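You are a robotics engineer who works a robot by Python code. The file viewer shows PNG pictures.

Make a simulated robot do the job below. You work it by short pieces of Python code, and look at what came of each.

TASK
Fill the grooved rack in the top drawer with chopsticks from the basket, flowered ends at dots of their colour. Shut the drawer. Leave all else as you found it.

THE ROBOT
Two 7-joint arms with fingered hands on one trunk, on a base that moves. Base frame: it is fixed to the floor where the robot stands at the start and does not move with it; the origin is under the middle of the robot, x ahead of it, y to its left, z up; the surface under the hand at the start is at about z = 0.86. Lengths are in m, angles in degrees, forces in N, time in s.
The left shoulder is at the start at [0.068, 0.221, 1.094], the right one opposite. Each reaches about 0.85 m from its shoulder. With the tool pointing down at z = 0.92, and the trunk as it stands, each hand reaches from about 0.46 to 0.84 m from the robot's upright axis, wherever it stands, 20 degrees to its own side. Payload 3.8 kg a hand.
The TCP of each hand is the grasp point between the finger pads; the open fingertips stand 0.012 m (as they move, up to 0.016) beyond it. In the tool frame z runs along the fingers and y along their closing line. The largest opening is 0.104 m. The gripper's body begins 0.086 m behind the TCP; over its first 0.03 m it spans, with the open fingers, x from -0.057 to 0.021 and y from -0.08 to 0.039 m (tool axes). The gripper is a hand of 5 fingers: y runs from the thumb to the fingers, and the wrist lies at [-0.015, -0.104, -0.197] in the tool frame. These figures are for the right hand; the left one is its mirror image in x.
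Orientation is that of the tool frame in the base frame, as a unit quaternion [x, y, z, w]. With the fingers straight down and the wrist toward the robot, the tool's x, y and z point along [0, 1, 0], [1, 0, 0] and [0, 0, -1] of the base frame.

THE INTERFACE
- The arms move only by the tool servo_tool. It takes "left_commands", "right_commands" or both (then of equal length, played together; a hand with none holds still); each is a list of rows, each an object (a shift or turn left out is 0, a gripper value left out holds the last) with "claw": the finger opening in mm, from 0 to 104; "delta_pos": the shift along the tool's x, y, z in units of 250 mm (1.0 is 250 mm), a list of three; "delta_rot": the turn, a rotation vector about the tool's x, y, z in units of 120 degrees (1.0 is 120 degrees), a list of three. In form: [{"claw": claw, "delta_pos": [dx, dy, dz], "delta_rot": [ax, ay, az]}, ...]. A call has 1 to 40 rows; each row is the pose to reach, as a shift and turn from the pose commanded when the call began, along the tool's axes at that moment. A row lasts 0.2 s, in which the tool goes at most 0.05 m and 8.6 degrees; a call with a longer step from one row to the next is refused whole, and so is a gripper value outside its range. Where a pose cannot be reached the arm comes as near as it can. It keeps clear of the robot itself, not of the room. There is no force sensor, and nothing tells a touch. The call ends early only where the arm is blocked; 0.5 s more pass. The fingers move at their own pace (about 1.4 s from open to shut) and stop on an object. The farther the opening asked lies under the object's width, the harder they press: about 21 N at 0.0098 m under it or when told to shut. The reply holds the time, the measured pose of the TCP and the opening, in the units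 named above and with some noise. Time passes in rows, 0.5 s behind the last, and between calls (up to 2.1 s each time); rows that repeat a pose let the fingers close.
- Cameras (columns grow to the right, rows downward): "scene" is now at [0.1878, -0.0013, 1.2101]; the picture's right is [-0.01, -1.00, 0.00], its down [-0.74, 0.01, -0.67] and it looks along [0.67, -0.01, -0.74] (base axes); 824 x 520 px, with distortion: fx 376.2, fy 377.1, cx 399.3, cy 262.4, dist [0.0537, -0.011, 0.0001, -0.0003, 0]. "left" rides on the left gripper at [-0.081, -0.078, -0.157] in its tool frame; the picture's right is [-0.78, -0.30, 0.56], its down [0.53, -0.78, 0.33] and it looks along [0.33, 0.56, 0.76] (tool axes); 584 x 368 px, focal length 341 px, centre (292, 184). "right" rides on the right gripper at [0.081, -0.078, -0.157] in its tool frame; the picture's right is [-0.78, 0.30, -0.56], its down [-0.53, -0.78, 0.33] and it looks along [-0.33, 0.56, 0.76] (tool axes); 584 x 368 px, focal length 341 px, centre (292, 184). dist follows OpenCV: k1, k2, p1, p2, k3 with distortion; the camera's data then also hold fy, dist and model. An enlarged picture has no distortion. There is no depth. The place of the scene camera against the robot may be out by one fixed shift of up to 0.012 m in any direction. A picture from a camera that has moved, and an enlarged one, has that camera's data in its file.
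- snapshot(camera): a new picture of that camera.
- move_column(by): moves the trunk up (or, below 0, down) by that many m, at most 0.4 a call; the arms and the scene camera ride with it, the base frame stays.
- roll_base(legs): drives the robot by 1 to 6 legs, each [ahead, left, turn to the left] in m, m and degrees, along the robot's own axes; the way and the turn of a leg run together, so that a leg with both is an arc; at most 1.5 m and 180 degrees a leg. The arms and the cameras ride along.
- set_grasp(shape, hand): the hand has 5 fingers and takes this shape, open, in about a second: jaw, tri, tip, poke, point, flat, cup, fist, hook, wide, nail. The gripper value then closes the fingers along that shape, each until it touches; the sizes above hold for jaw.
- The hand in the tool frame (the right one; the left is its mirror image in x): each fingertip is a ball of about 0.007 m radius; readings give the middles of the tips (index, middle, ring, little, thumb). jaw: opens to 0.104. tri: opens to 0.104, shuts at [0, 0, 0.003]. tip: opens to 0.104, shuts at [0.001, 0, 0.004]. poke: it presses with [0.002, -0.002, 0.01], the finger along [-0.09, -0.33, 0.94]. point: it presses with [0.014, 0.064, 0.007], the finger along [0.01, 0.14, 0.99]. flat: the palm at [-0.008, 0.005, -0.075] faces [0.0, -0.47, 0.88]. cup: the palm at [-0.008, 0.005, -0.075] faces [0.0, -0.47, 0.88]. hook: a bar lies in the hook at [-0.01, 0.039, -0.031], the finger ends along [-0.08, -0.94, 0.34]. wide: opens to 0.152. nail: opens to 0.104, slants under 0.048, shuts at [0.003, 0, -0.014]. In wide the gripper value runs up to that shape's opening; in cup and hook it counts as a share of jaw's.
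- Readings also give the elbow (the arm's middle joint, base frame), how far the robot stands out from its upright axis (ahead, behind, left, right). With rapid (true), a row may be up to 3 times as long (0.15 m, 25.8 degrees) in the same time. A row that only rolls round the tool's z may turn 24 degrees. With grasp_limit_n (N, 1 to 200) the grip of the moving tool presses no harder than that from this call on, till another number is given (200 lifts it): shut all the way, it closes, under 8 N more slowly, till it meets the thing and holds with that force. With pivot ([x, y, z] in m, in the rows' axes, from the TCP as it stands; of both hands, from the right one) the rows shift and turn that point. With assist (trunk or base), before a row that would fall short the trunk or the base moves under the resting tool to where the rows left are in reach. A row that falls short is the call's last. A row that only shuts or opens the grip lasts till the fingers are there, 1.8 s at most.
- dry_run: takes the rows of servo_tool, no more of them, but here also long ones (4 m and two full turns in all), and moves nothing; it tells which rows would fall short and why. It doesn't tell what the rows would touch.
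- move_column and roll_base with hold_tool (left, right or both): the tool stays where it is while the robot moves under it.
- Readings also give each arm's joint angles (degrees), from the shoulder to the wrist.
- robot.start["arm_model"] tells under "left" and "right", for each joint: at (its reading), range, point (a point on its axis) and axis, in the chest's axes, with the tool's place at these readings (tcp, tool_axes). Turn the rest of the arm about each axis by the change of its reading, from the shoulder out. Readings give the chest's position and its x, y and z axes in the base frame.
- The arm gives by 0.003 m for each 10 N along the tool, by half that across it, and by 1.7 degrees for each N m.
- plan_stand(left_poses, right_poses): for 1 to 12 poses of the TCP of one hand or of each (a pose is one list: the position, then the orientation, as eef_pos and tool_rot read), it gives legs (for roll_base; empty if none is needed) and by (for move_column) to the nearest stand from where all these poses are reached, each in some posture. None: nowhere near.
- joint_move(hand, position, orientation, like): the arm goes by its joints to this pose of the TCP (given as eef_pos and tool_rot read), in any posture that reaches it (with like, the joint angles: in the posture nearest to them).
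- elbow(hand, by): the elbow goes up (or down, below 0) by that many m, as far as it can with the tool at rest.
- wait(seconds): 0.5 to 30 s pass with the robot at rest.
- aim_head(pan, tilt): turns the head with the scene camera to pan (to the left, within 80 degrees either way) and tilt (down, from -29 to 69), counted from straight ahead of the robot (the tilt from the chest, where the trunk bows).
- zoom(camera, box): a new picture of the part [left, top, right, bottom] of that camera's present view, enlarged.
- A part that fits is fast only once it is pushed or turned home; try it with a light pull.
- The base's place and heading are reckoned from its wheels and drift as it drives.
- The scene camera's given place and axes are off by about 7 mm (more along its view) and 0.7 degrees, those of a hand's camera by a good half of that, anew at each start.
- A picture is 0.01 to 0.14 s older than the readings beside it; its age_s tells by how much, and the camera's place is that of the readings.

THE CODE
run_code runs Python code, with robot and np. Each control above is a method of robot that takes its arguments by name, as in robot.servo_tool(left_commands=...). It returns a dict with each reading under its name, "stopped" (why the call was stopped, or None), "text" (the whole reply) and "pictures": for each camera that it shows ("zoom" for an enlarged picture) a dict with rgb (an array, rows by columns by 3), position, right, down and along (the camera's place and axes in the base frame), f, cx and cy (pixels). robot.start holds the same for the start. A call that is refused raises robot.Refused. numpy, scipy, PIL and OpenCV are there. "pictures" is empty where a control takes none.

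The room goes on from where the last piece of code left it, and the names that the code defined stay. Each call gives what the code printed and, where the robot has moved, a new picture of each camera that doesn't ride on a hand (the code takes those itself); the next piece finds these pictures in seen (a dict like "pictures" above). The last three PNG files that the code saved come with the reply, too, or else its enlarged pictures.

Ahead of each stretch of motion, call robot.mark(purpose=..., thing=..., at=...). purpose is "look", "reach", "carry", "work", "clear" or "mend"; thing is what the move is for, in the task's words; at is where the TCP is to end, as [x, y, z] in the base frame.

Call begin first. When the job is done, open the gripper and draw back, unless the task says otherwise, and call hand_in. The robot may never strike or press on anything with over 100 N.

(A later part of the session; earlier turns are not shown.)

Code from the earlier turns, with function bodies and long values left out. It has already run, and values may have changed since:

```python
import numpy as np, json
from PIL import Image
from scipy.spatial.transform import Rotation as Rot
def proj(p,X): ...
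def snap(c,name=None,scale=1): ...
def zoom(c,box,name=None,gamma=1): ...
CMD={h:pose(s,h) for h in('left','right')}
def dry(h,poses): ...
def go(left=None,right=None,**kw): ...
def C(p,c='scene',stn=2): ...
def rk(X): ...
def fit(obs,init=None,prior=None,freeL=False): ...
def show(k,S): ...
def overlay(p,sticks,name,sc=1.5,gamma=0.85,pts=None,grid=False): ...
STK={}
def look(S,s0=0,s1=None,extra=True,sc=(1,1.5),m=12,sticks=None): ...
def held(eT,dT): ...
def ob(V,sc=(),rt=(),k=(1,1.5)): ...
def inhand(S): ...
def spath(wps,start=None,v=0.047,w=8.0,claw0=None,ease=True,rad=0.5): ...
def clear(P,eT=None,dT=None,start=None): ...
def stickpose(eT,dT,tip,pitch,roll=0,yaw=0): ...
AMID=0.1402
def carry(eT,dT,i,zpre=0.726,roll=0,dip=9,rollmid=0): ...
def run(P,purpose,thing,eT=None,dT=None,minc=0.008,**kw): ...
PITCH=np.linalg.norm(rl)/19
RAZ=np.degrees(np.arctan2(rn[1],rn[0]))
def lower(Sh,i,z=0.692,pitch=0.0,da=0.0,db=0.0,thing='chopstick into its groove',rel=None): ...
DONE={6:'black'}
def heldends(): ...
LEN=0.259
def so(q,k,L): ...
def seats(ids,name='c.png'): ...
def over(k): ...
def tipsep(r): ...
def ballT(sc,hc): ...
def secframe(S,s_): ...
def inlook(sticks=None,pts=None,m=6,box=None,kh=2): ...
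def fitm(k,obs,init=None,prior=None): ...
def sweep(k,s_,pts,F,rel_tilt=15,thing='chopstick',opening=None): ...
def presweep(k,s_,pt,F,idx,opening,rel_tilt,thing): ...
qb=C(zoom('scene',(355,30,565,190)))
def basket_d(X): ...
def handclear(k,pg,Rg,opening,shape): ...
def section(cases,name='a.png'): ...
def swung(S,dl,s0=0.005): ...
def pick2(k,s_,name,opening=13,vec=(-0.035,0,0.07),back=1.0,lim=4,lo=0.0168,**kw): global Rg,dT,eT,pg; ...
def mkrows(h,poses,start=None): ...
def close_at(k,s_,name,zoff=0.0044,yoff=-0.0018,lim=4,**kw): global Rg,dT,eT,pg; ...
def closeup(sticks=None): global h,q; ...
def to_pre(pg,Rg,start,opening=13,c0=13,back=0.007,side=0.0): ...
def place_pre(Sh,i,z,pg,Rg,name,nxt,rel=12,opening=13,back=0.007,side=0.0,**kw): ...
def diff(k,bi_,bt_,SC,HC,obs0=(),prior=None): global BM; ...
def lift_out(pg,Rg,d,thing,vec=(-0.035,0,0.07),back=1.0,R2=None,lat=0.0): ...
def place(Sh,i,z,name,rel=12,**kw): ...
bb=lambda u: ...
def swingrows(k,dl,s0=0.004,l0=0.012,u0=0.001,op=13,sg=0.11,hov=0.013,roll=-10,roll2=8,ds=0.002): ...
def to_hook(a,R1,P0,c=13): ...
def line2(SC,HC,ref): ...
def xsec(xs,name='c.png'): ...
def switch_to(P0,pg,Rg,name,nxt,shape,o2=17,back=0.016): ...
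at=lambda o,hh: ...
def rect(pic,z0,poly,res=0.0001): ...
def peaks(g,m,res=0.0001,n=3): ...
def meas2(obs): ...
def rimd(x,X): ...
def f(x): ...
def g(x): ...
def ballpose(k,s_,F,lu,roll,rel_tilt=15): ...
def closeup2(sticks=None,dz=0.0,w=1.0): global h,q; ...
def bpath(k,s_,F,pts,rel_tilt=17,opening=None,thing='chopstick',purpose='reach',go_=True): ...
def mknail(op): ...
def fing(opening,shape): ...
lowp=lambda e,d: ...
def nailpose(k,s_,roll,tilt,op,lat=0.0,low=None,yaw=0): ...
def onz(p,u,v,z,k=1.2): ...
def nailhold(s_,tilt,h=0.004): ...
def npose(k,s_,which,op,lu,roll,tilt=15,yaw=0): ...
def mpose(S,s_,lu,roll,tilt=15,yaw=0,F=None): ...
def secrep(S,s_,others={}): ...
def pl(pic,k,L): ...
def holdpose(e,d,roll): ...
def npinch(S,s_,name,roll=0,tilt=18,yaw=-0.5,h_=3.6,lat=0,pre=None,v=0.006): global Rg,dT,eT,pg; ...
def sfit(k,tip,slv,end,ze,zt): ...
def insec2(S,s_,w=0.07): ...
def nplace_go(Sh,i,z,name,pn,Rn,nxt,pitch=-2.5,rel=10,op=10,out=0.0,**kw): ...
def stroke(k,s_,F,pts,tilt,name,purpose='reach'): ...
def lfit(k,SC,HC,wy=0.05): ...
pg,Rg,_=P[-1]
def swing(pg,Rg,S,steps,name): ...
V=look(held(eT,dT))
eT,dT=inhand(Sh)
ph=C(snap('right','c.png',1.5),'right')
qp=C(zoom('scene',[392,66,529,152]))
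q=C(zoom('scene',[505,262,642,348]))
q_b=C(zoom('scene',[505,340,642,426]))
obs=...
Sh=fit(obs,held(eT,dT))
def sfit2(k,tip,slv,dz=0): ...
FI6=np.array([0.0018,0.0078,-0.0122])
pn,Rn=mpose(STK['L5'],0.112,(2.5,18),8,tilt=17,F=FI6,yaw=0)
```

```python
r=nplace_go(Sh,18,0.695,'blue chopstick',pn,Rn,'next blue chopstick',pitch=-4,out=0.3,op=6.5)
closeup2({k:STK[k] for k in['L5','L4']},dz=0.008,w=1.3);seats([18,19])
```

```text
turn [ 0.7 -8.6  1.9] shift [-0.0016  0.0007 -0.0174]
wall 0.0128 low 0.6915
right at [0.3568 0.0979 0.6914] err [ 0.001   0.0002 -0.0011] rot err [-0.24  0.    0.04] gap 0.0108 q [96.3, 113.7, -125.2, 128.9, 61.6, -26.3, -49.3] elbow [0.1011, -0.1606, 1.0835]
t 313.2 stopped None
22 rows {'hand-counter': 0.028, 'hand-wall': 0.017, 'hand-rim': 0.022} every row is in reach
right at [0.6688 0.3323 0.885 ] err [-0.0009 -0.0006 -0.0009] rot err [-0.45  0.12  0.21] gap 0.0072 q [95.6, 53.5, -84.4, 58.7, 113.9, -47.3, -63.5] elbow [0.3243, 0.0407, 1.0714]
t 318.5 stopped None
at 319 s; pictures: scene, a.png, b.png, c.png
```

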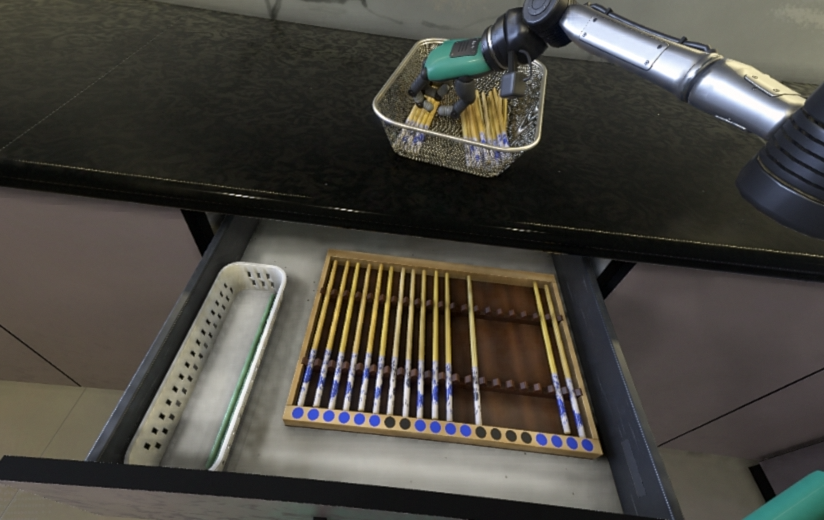

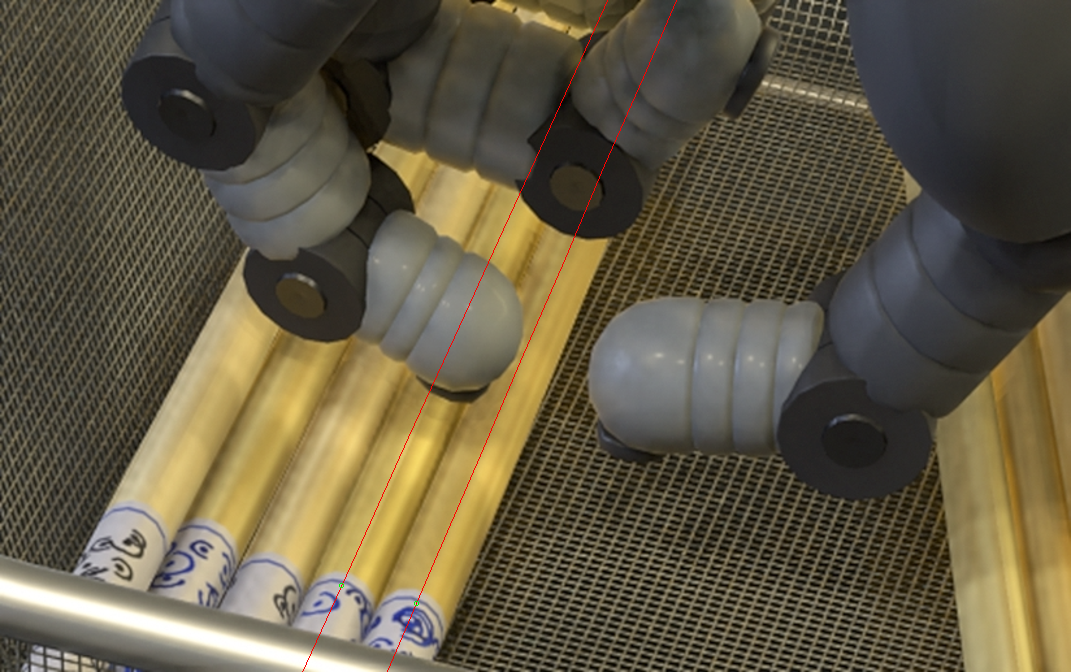

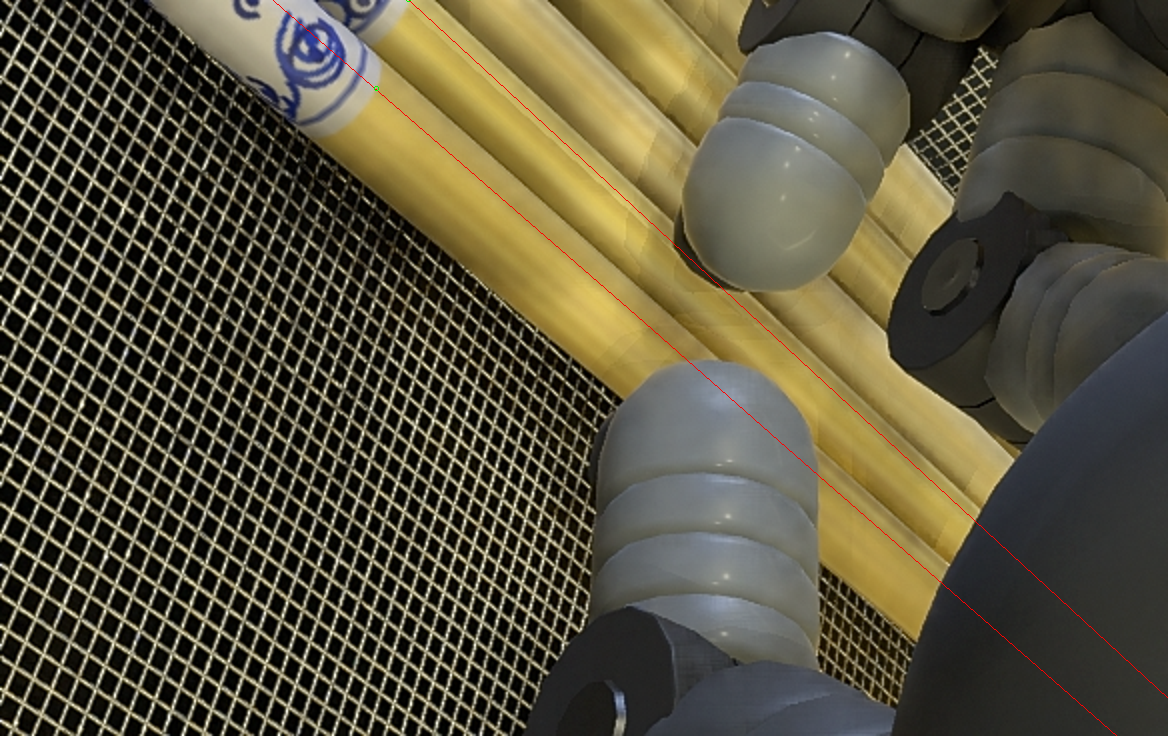

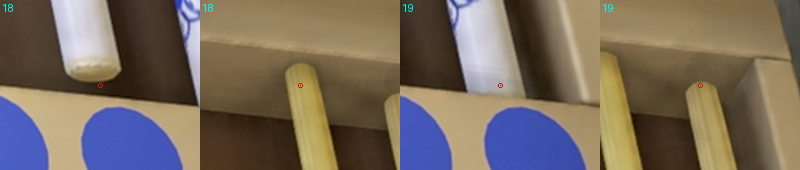

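```python
DONE[18]='blue'
bi=ballT((461,326),(773,203));bt=ballT((660,378),(706,473));BM=(bi+bt)/2
lfit('L5',[(573,255),(492,430),(410,607,'s')],[(225,8),(343,100,'s'),(640,348),(900,575)])
lfit('L4',[(425,420),(338,590,'s')],[(385,5),(660,258),(930,505)])
secrep(STK['L5'],0.113,{k:STK[k] for k in['L2','L3','L4','X','V1']})
```

```text
[0.6652 0.3408 0.897 ] [0.0002, 0.0002] tool [ 0.0021  0.0087 -0.0112]
[0.6631 0.3185 0.8955] [0.0004, 0.0004] tool [ 0.0008 -0.0136 -0.0125]
L5 end [0.5563 0.3524 0.8723] az -7.5 pitch 1.7 L 0.2590 cost 3.2 tip [0.8129 0.3185 0.8802]
L4 end [0.5572 0.3612 0.8746] az -8.2 pitch 1.7 L 0.2590 cost 0.6 tip [0.8134 0.3244 0.8821]
{'idx': (2.8, 21.3, 110), 'th': (-19.6, 19.9, 111), 'L2': (22.4, 7.8, 113), 'L3': (14.7, 5.7, 113), 'L4': (7.6, 2.1, 113), 'X': (-59.9, 2.1, 113), 'V1': (-73.6, 7.5, 113)}
at 319 s; pictures: none, as the robot has not moved
```

```python
r=stroke('L5',0.113,bi,[(1.5,15.5,9,None),(0.8,10.8,10,None),(0.6,8.8,10,None),(-3.3,8.8,8,None),(-7.3,8.8,6,None),(-11,9.0,4,None),(-12,11.5,4,None),(-10,14.5,4,None),(-4,14.5,4,None),(1,13.5,4,None)],17,'blue chopstick in the basket')
closeup2({k:STK[k] for k in['L5','L4']},dz=0.008,w=1.3)
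```

```text
right at [0.6713 0.3279 0.8783] err [-0.0012 -0.0021 -0.0004] rot err [-0.15 -0.15  0.23] gap 0.008 q [96.3, 52.0, -85.2, 57.2, 110.1, -49.1, -61.7] elbow [0.3263, 0.0508, 1.0744]
t 320.9 stopped None
sep 0.0223 [0.0028, 0.0115, -0.0138] [0.0026, -0.0108, -0.0146]
at 321 s; pictures: scene, a.png, b.png
```

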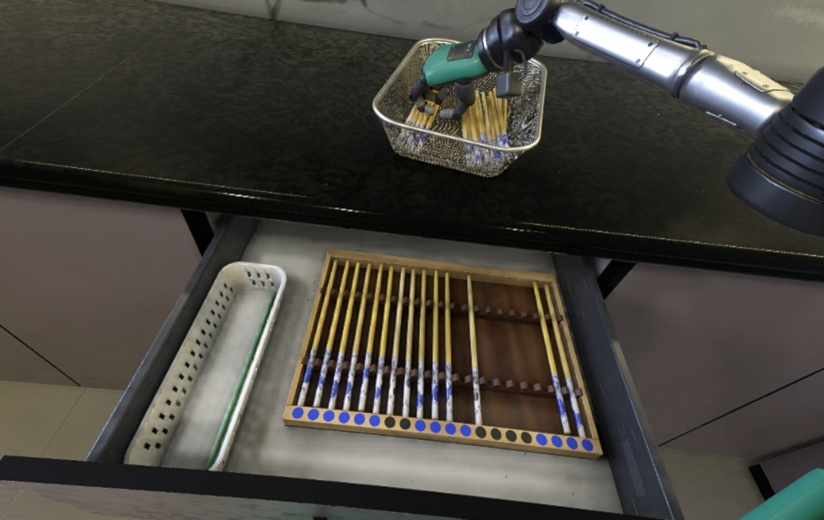

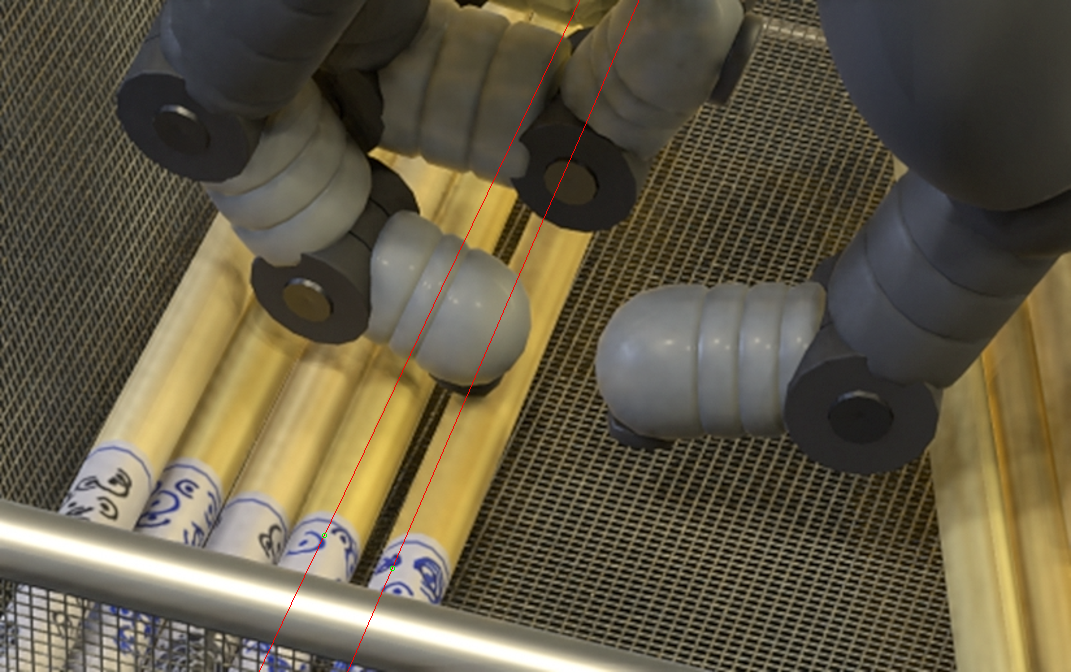

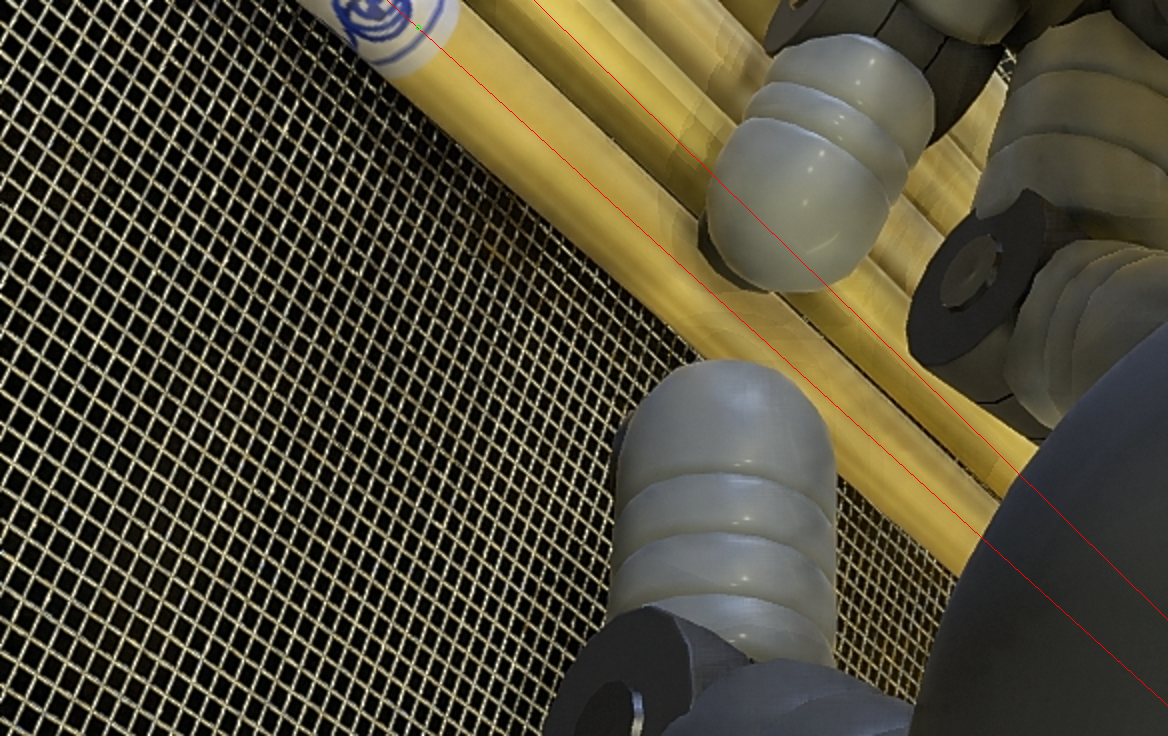

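```python
bi=ballT((468,320),(798,203));bt=ballT((667,361),(724,473));BM=(bi+bt)/2
lfit('L5',[(552,240),(478,410),(410,550,'s')],[(418,35,'s'),(660,258),(950,520)])
lfit('L4',[(483,205),(392,400),(322,528,'s')],[(535,5),(670,125),(990,440)])
lfit('L3',[(315,385),(250,508,'s')],[(665,5),(735,70)])
secrep(STK['L5'],0.113,{k:STK[k] for k in['L2','L3','L4','X','V1']})
```

```text
[0.6683 0.3378 0.8905] [0.0006, 0.0006] tool [ 0.0013  0.008  -0.0124]
[0.6659 0.3155 0.8902] [0.0002, 0.0002] tool [ 0.0004 -0.0144 -0.0134]
L5 end [0.5558 0.3515 0.874 ] az -8.0 pitch 1.7 L 0.2590 cost 0.5 tip [0.8122 0.3154 0.8819]
L4 end [0.5575 0.3615 0.8748] az -8.4 pitch 1.8 L 0.2590 cost 0.9 tip [0.8137 0.3238 0.8829]
L3 end [0.5561 0.37   0.8771] az -8.5 pitch 1.4 L 0.2590 cost 0.2 tip [0.8122 0.3316 0.8836]
{'idx': (2.1, 13.1, 114), 'th': (-20.3, 12.8, 114), 'L2': (24.3, 6.0, 113), 'L3': (17.3, 2.5, 113), 'L4': (9.4, 0.9, 113), 'X': (-58.2, 0.3, 113), 'V1': (-71.9, 5.8, 113)}
at 321 s; pictures: none, as the robot has not moved
```

```python
r=stroke('L5',0.114,bi,[(4.2,11,8,None),(3.6,8.8,9,None),(0.5,8.3,9,None),(-3.5,8.3,8,None),(-7.5,8.3,6,None),(-11,8.5,4,None),(-12,11.5,4,None),(-10,14,4,None),(-4,14,4,None),(1,12.5,4,None)],17,'blue chopstick in the basket')
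closeup2({k:STK[k] for k in['L5','L4']},dz=0.008,w=1.3)
```

```text
right at [0.672  0.3279 0.8781] err [-0.0006 -0.0009 -0.0001] rot err [-0.02  0.09  0.07] gap 0.0076 q [97.2, 51.8, -86.8, 56.8, 110.9, -48.8, -61.2] elbow [0.3267, 0.0494, 1.0745]
t 323.2 stopped None
sep 0.0218 [0.0033, 0.011, -0.0133] [0.0026, -0.0108, -0.0146]
at 323 s; pictures: scene, a.png, b.png
```

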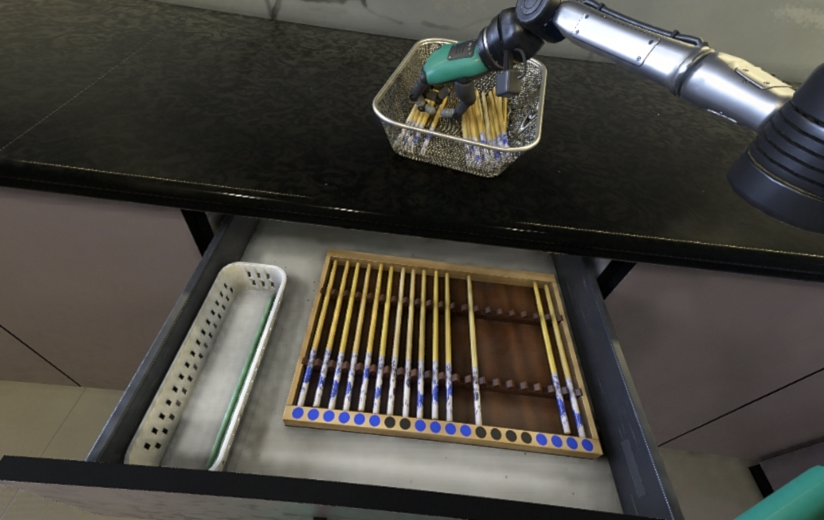

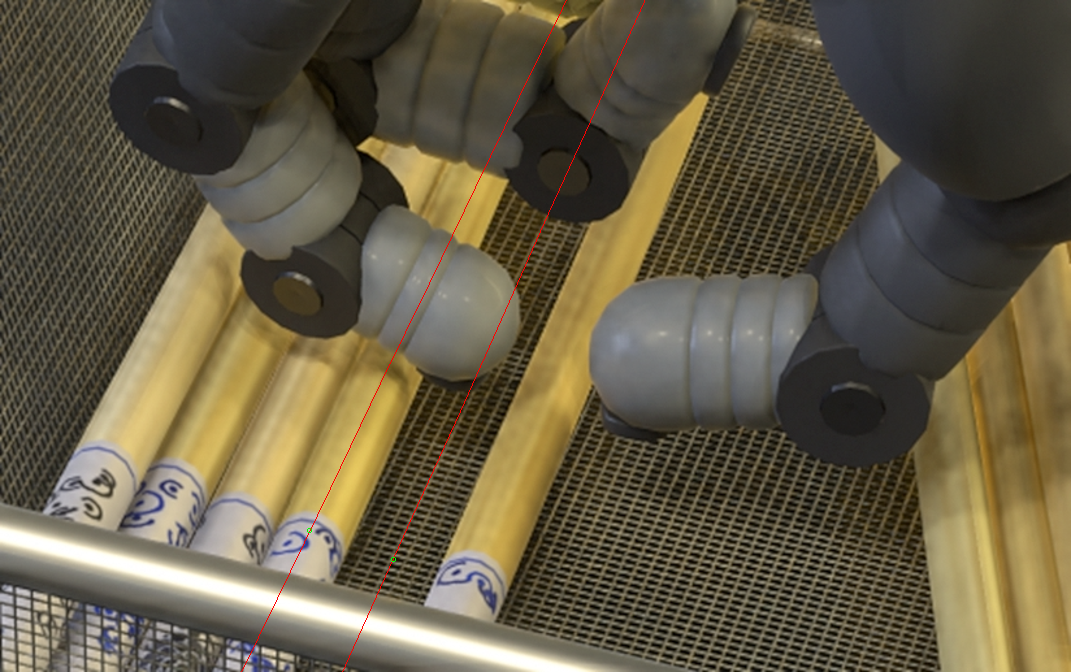

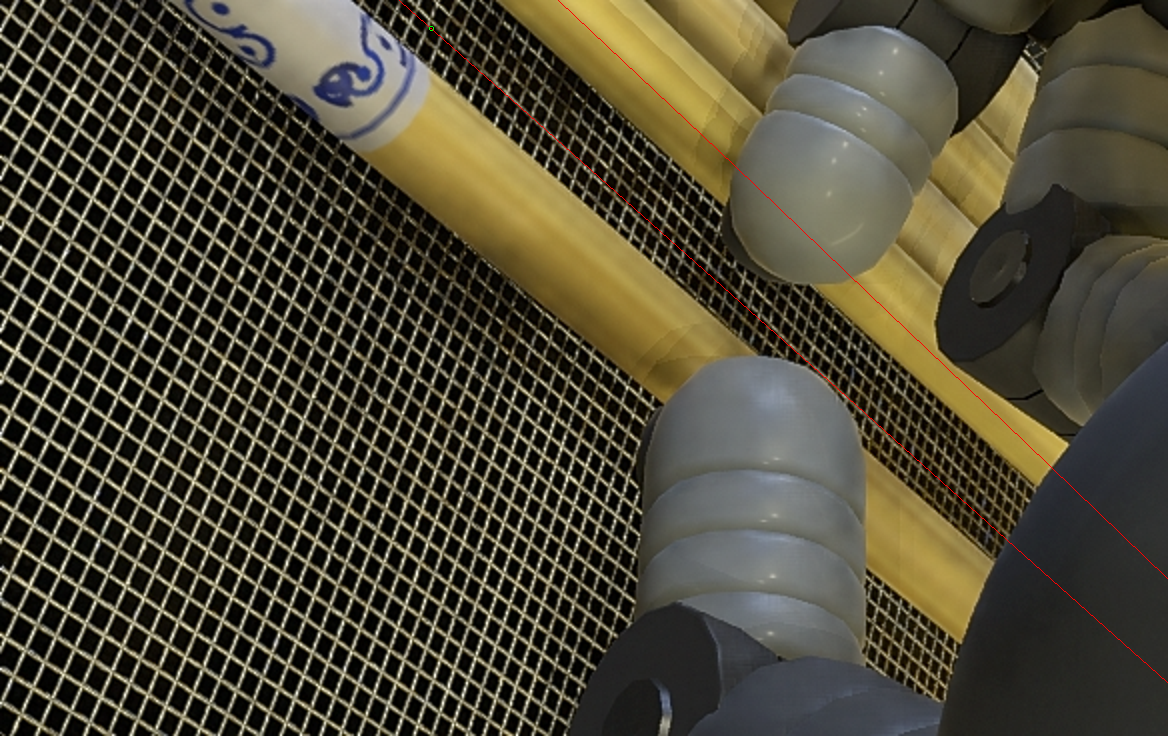

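```python
bi=ballT((458,318),(822,195));bt=ballT((660,355),(754,468));BM=(bi+bt)/2
lfit('L5',[(652,168),(555,385),(472,565,'s')],[(270,5),(390,110,'s'),(690,358),(930,562)])
secrep(STK['L5'],0.114,{k:STK[k] for k in['L2','L3','L4','X','V1']})
```

```text
[0.6689 0.3374 0.8909] [0.001, 0.001] tool [ 0.0007  0.0089 -0.0131]
[0.6663 0.3149 0.8913] [0.0006, 0.0006] tool [-0.0004 -0.0137 -0.0147]
L5 end [0.5527 0.3433 0.8762] az -8.3 pitch 1.9 L 0.2590 cost 0.6 tip [0.8088 0.3059 0.8847]
{'idx': (11.0, 11.0, 116), 'th': (-11.6, 11.2, 117), 'L2': (33.5, 3.6, 114), 'L3': (26.5, 0.1, 114), 'L4': (18.6, -1.6, 114), 'X': (-49.3, -2.1, 114), 'V1': (-63.1, 3.4, 114)}
at 323 s; pictures: none, as the robot has not moved
```

```python
def push_pinch(k,s_,F,pts,shift,name,tilt=17,steps=None):
    global pg,Rg,eT,dT,V
    S=STK[k]
    P=[(*mpose(S,s_+(pt[3] if len(pt)>3 else 0)/1000,pt[:2],pt[2],tilt=tilt,F=F,yaw=pt[4] if len(pt)>4 else 0),None) for pt in pts]
    pg,Rg,_=P[-1];P+=[(pg,Rg,None),(pg,Rg,0)]
    t=dry('right',P).split('\n')[0];assert t.startswith('every'),t
    robot.mark(purpose='reach',thing=name,at=[float(v) for v in pg])
    r=go(right=P,grasp_limit_n=5);print('sep',round(tipsep(r),4),r['right_fingertips'][0],r['right_fingertips'][4])
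    X0,l,u=secframe(S,s_);eT=Rg.inv().apply(S['e']+l*shift/1000-pg);dT=Rg.inv().apply(S['d'])
    if tipsep(r)>0.0155: r=swing(pg,Rg,S,steps or [(0,0,6,0,0),(0,0,14,0,-0.5),(2,0,24,0,-1.5),(7,0,42,1,-3),(14,0,62,2,-4),(20,0,78,3,-4.5)],name)
    V=look(held(eT,dT));return r
r=push_pinch('L5',0.114,bi,[(9.5,9.3,4,2),(5.3,8.0,4,1),(1,6.8,3,0),(-3.3,5.3,2,0),(-6.3,3.4,1,0),(-7.3,2.0,0,0)],-18.5,'blue chopstick in the basket')
```

```text
right at [0.6685 0.3097 0.87  ] err [ 0.0007 -0.0004  0.0003] rot err [ 0.08 -0.16  0.07] gap 0.0031 q [97.8, 53.7, -88.4, 59.6, 107.1, -49.9, -58.7] elbow [0.3231, 0.0436, 1.0778]
t 326.6 stopped None
sep 0.0167 [0.0036, 0.0079, -0.0133] [0.0026, -0.0087, -0.0153]
right at [0.6471 0.3125 0.9456] err [ 0.0001 -0.0008 -0.0012] rot err [-0.28  0.02  0.19] gap 0.0025 q [105.8, 53.3, -87.2, 58.7, 109.8, -62.8, -57.4] elbow [0.3246, 0.0442, 1.1035]
t 328.3 stopped None
sep 0.0172 [0.0032, 0.0084, -0.0132] [0.0026, -0.0087, -0.0153]
at 328 s; pictures: scene, a.png, b.png
```

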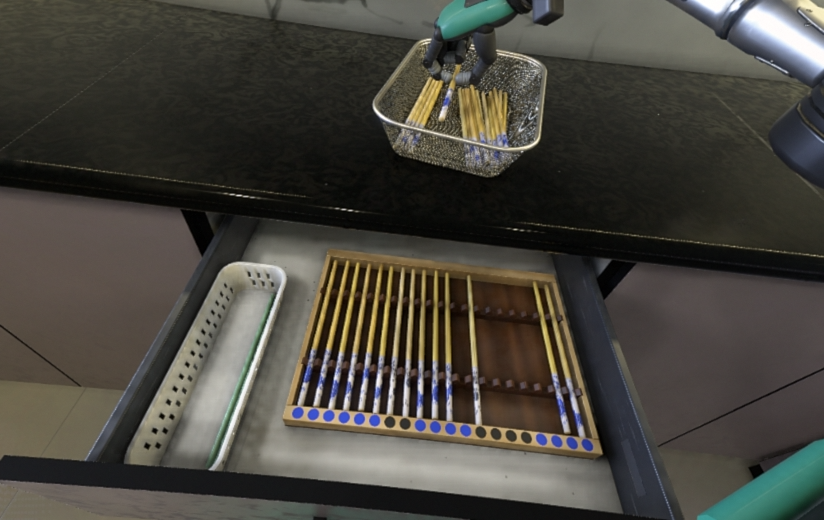

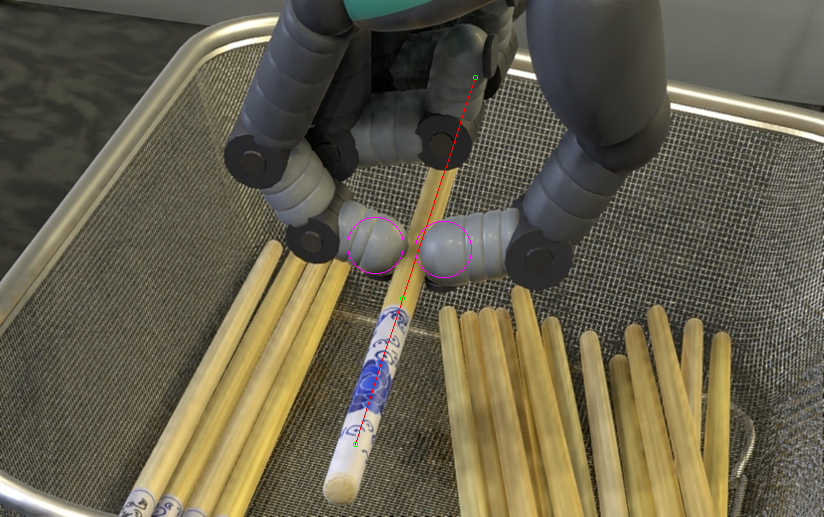

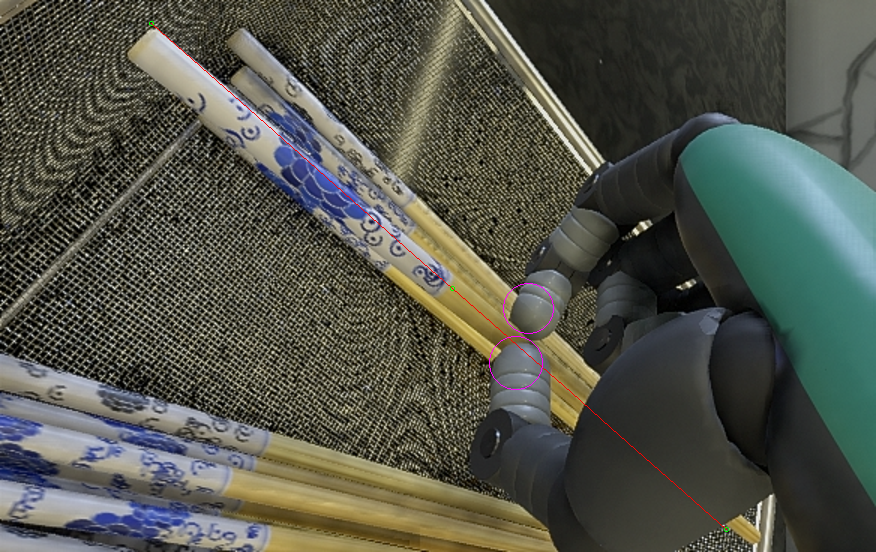

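```python
Sh=fit(ob(V,[('e',340,489),('s',395,312),('o',440,178)],[('e',142,43),('s',441,287),('o',580,398),('t',757,539)]),held(eT,dT));show('L5',Sh);eT,dT=inhand(Sh)
def tipped(deg):
    c=np.array([0,-0.0025,-0.0075]);dR=Rot.from_rotvec([0,np.radians(deg),0]);return c+dR.apply(eT-c),dR.apply(dT)
def plan_carry(i,roll,zpre=0.722,dip=8,**kw):
    P=carry(eT,dT,i,zpre=zpre,roll=roll,rollmid=roll,dip=dip,**kw);print(len(P),clear(P,eT,dT),dry('right',P)[:22])
    for dg in(-8,8): e_,d_=tipped(dg);print('tilt %.0f'%np.degrees(np.arcsin(d_[2])),clear(P,e_,d_),'end z %.3f tip z %.3f'%((P[-1][0]+P[-1][1].apply(e_))[2],(P[-1][0]+P[-1][1].apply(e_+d_*LEN))[2]))
    return P
GI=17;P=plan_carry(17,-7,dip=12)
```

```text
L5 end [0.5301 0.3227 0.95  ] az -5.9 pitch 2.7 L 0.2590 cost 1.8 tip [0.7875 0.296  0.962 ]
in tool: dir [-0.9791 -0.0109  0.2033] yaw -0.6 tilt 11.7 grip at 0.1169 nearest [-0.0017 -0.0027 -0.0085]
18 {'hand-wall': 0.032, 'stick-counter': 0.019, 'stick-rim': 0.007} every row is in reach

tilt 4 {'hand-wall': 0.032, 'stick-counter': 0.008, 'stick-rim': -0.004} end z 0.706 tip z 0.742
tilt 20 {'hand-wall': 0.032, 'stick-counter': 0.025, 'stick-rim': 0.019} end z 0.738 tip z 0.702
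at 328 s; pictures: scene
```

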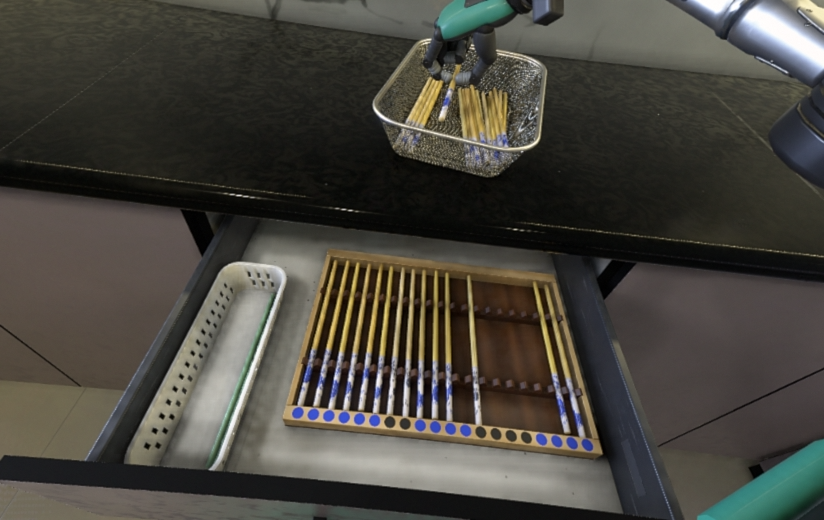

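```python
def carry2(eT,dT,i,zpre=0.722,roll=0,dip=9,rollmid=None):
    rollmid=roll if rollmid is None else rollmid
    p,R=CMD['right'];tl=np.degrees(np.arcsin(dT[2]));tp=rk(p+R.apply(eT+dT*LEN));b0=tp[1];bi=-i*PITCH
    d0=R.apply(dT);y0=np.degrees(np.arctan2(d0[1],d0[0]))-RAZ;p0=np.degrees(np.arcsin(d0[2]))
    sp_=lambda a,u,z,pt,ro=0:(*stickpose(eT,dT,(a,b0+(bi-b0)*u,z),pt,ro,y0*(1-min(1,u*1.15))),0)
    pt=-min(tl+dip,32)
    w=[sp_(tp[0]-0.045,0.06,max(0.985,tp[2]+0.012),min(p0,0)*0.5-3),sp_(max(0.38,tp[0]-0.16),0.25,0.995,-9),sp_(0.255,0.5,0.988,pt*0.7,rollmid*0.5),sp_(0.184,0.85,0.89,pt,rollmid),sp_(0.182,1,0.795,pt,rollmid),sp_(AMID+LEN/2-0.012,1,zpre+0.016,-4,roll)+(0.04,),sp_(AMID+LEN/2,1,zpre,0,roll)+(0.02,)]
    return spath(w,claw0=0)
def plan_carry(i,roll,zpre=0.722,dip=8,**kw):
    P=carry2(eT,dT,i,zpre=zpre,roll=roll,dip=dip,**kw);print(len(P),clear(P,eT,dT),dry('right',P)[:22])
    for dg in(-8,8): e_,d_=tipped(dg);print('tilt %.0f'%np.degrees(np.arcsin(d_[2])),clear(P[1:],e_,d_,start=P[0][:2]))
    return P
P=plan_carry(17,-7,dip=12);STK.pop('L5')
r=run(P,'carry','blue chopstick to its groove',eT,dT,minc=0.003);print(tipsep(r))
```

```text
18 {'hand-wall': 0.032, 'stick-counter': 0.022, 'stick-rim': 0.009} every row is in reach

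tilt 4 {'hand-wall': 0.032, 'stick-counter': 0.011, 'stick-rim': 0.019}
tilt 20 {'hand-wall': 0.032, 'stick-counter': 0.027, 'stick-rim': 0.019}
18 rows {'hand-wall': 0.032, 'stick-counter': 0.022, 'stick-rim': 0.009} every row is in reach
right at [0.3589 0.1158 0.712 ] err [-0.0001 -0.     -0.0011] rot err [-0.23 -0.07 -0.14] gap 0.002 q [103.3, 110.0, -123.7, 121.1, 96.6, -37.9, -68.8] elbow [0.1208, -0.1562, 1.0752]
t 332.4 stopped None
0.01722875503337371
at 332 s; pictures: scene
```

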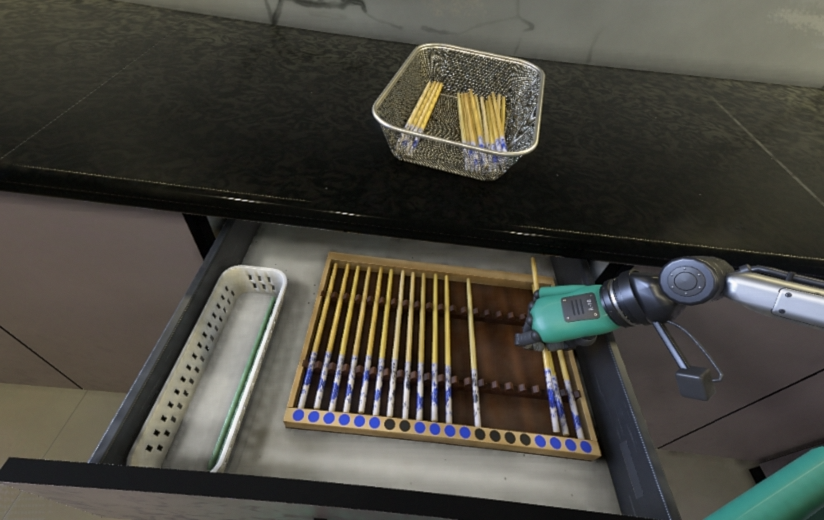

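```python
def racklook():
    global qa,qb,ph,qp
    ps=C(snap('scene'));E,T=heldends();ue,ve=proj(ps,E)[0];ut,vt=proj(ps,T)[0]
    qa=C(zoom('scene',[ue-72,ve-62,ue+65,ve+24]));qb=C(zoom('scene',[ut-66,vt-36,ut+71,vt+50]))
    mos=Image.new('RGB',(824,517));g=lambda a:Image.fromarray((255*(a/255.)**0.8).astype(np.uint8))
    mos.paste(g(qa['rgb'][:,206:618]),(0,0));mos.paste(g(qb['rgb'][:,206:618]),(412,0));mos.resize((1236,776),Image.BICUBIC).save('a.png')
    ph=C(snap('right','b.png',1.5),'right')
    qp=C(zoom('scene',[392,66,529,152]));overlay(qp,{k:STK[k] for k in['L1','L2','L3','L4','X','H','V1'] if k in STK},'c.png',1.4)
def rackfit(SC,HC):
    obs=[]
    for k,u,v in SC:
        u=(u+.5)/1.5-.5;v=(v+.5)/1.5-.5;obs.append((qa,k,u+206,v) if u<412 else (qb,k,u-412+206,v))
    S_=fit(obs+so(ph,1.5,HC),held(eT,dT));print('end',rk(S_['e']),'tip',rk(S_['e']+S_['d']*LEN),'cost %.1f pitch %.1f'%(S_['cost'],S_['pt']),'groove b',round(-GI*PITCH,4));inhand(S_);return S_
racklook()
```

```text
at 332 s; pictures: a.png, b.png, c.png
```

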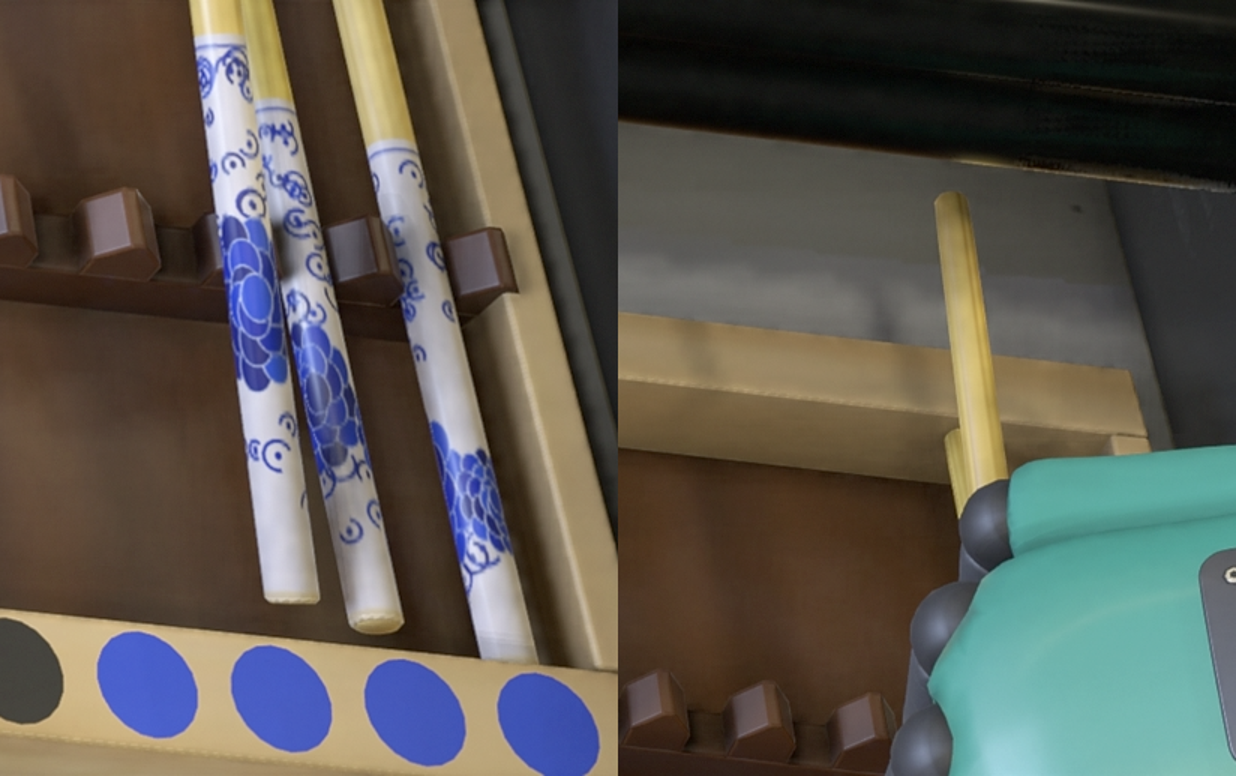

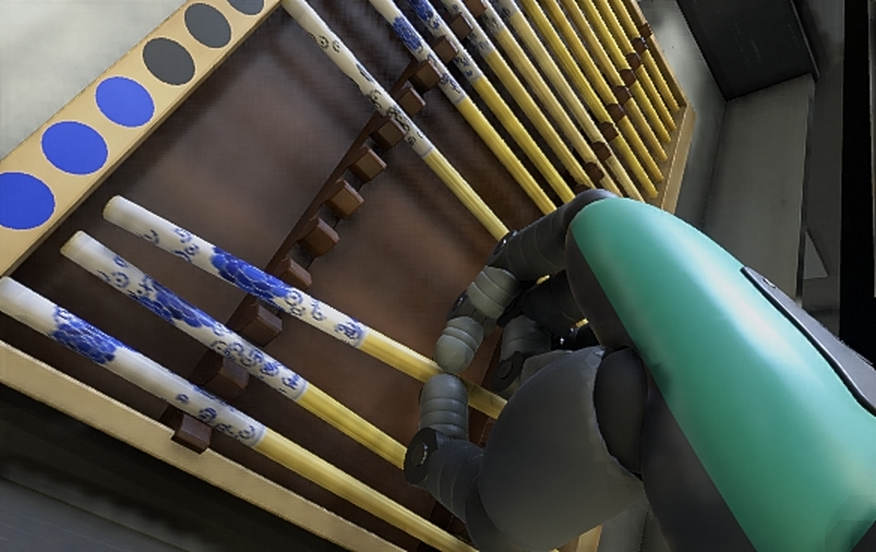

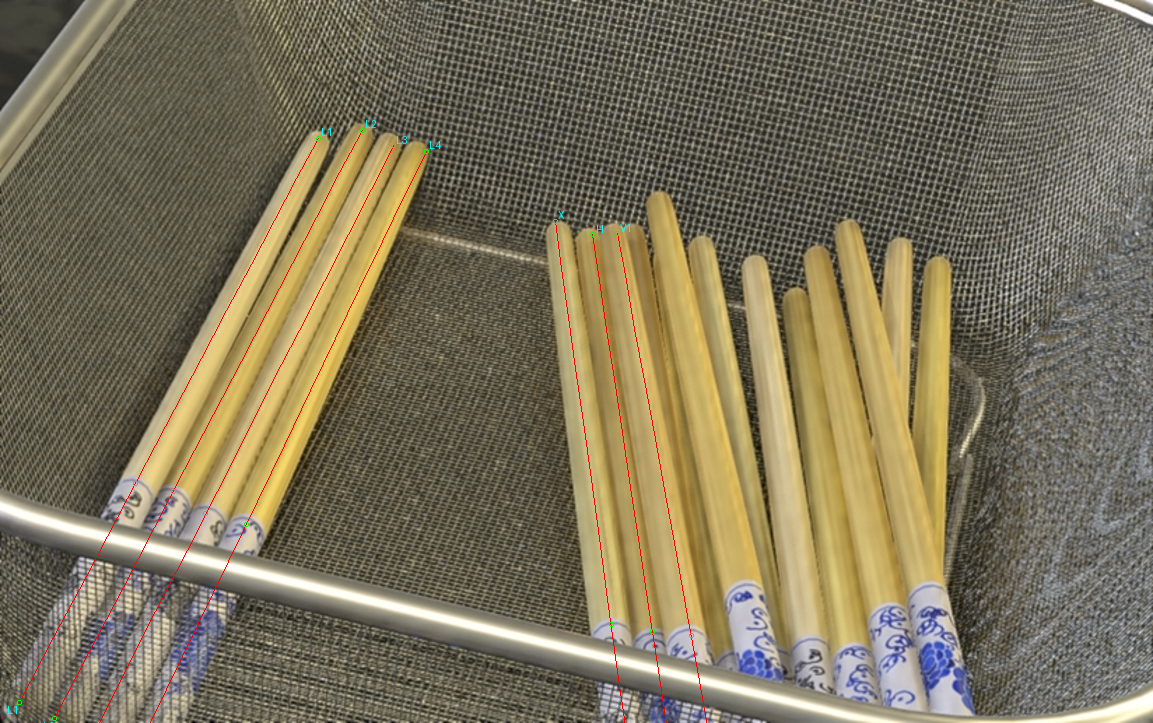

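```python
Sh=rackfit([('e',293,597),('s',220,42),('t',950,201),('o',982,470)],[('e',113,208),('s',360,337),('o',495,406)])
sfit2('L4',(416,149),(246,527));sfit2('L3',(387,141),(208,517));sfit2('L2',(360,131),(170,498));sfit2('L1',(317,138),(132,489))
print(insec2(STK['L4'],0.112,0.095))
FI6=np.array([0.0012,0.0086,-0.0122])
pn,Rn=mpose(STK['L4'],0.112,(4,16),12,tilt=17,F=FI6,yaw=0)
print(pn,dry('right',[(pn,Rn,None)])[:22],handclear('L4',*mpose(STK['L4'],0.112,(3.6,8.6),12,tilt=17,F=FI6),6.5,'nail'))
print(dry('right',lower(Sh,17,0.6955,pitch=0))[:300])
```

```text
end [ 0.0162 -0.3458  0.6878] tip [ 0.2628 -0.3277  0.7649] cost 3.7 pitch 17.3 groove b -0.3385
in tool: dir [-0.9943  0.0228 -0.1042] yaw 1.3 tilt -6.0 grip at 0.1142 nearest [ 0.0009 -0.0019 -0.0089]
L4 end [0.557  0.3601 0.8747] az -7.6 pitch 1.9 L 0.2590 cost 0.1 tip [0.8136 0.3261 0.8834]
L3 end [0.5558 0.3682 0.8769] az -7.8 pitch 1.7 L 0.2590 cost 0.3 tip [0.8123 0.3331 0.8846]
L2 end [0.554  0.3768 0.8814] az -8.2 pitch 1.2 L 0.2590 cost 0.2 tip [0.8103 0.3397 0.8868]
L1 end [0.5487 0.3831 0.8871] az -7.5 pitch -0.3 L 0.2590 cost 0.2 tip [0.8054 0.3493 0.8858]
{'L1': (21.8, 8.0, 123), 'L2': (14.7, 5.3, 117), 'L3': (7.4, 1.8, 114), 'L4': (0.0, 0.0, 112), 'X': (-67.9, -0.7, 119), 'H': (-76.6, -1.3, 118), 'V1': (-81.6, 4.8, 127), 'H2': (-88.5, -0.1, 121), 'Q': (-94.0, 7.9, 111)}
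[0.6722 0.3428 0.8818] every row is in reach
 {'L1': '-3.1', 'L2': '-2.4', 'L3': '-1.8', 'basket': '-0(4)'}
turn [-1.1 17.3 -4.1] shift [ 0.0007 -0.0018 -0.0309]
every row is in reach
right fingertips at the last pose, as now bent (base frame): [[0.354, 0.124, 0.699], [0.371, 0.119, 0.741], [0.388, 0.117, 0.746], [0.4, 0.117, 0.75], [0.357, 0.107, 0.702]]
at 332 s; pictures: scene
```

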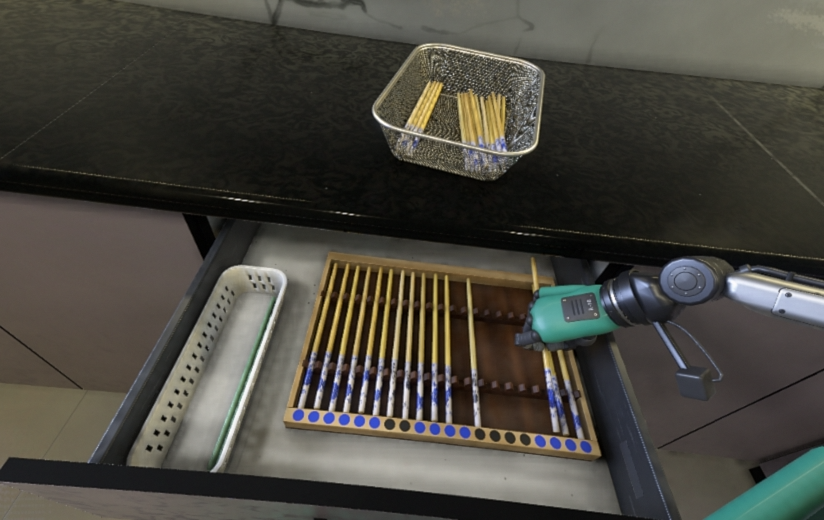

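```python
eT,dT=inhand(Sh);e_,d_=tipped(9);print('virtual tilt',np.degrees(np.arcsin(d_[2])))
Sv=held(e_,d_);p,R=CMD['right'];Sv=dict(e=p+R.apply(e_),d=R.apply(d_),L=LEN)
P=lower(Sv,17,0.6908,pitch=0);print(clear(P,eT,dT),dry('right',P)[:22])
for p,R,c in P: print(rk(p+R.apply(eT)).round(4),rk(p+R.apply(eT+dT*0.058)).round(4),rk(p+R.apply(eT+dT*LEN)).round(4))
pn,Rn=mpose(STK['L4'],0.112,(2,18),16,tilt=17,F=FI6,yaw=0)
print(pn,dry('right',[(pn,Rn,None)])[:22],handclear('L4',pn,Rn,6.5,'nail'))
```

```text
in tool: dir [-0.9943  0.0228 -0.1042] yaw 1.3 tilt -6.0 grip at 0.1142 nearest [ 0.0009 -0.0019 -0.0089]
virtual tilt 3.0161272006101534
turn [-0.5  8.4 -3. ] shift [-0.0001 -0.0015 -0.0334]
{'hand-counter': 0.031, 'hand-wall': 0.027} every row is in reach

[ 0.0137 -0.3433  0.6901] [ 0.0701 -0.3407  0.7032] [ 0.2657 -0.3317  0.7489]
[ 0.0119 -0.3408  0.6924] [ 0.0692 -0.3396  0.7014] [ 0.2677 -0.3357  0.7326]
[ 0.0119 -0.3408  0.6817] [ 0.0692 -0.3396  0.6907] [ 0.2677 -0.3357  0.7219]
[ 0.0119 -0.3408  0.6748] [ 0.0692 -0.3396  0.6838] [ 0.2677 -0.3357  0.715 ]
[ 0.0119 -0.3408  0.6729] [ 0.0692 -0.3396  0.6819] [ 0.2677 -0.3357  0.7131]
[0.6721 0.3417 0.8834] every row is in reach
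 {'basket': '7(4)'}
at 332 s; pictures: scene
```

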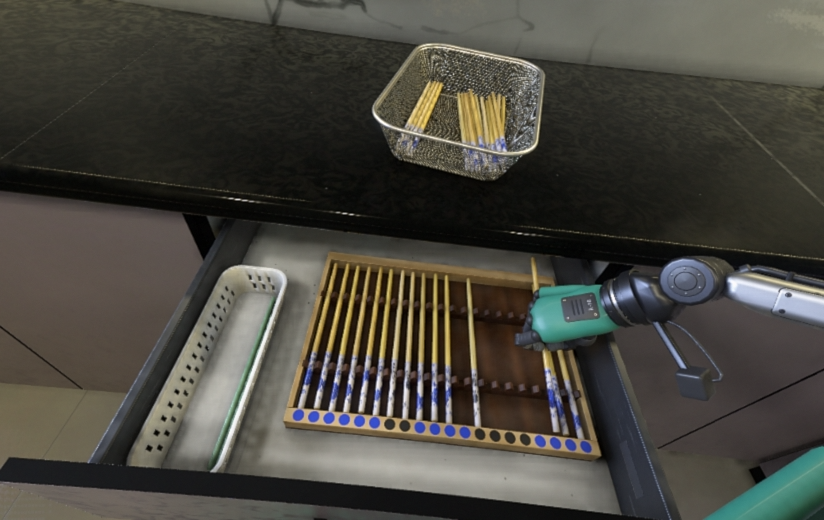

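```python
robot.mark(purpose='carry',thing='blue chopstick into its groove',at=[float(v) for v in P[-1][0]])
r=go(right=P);print(tipsep(r));eT,dT=e_,d_;racklook()
```

```text
right at [0.3587 0.1149 0.6805] err [ 0.0012 -0.     -0.0012] rot err [-0.13 -0.12  0.02] gap 0.002 q [103.9, 102.4, -128.1, 113.0, 105.4, -38.3, -69.1] elbow [0.1579, -0.1419, 1.0718]
t 333.8 stopped None
0.016644518617250543
at 334 s; pictures: scene, a.png, b.png, c.png
```

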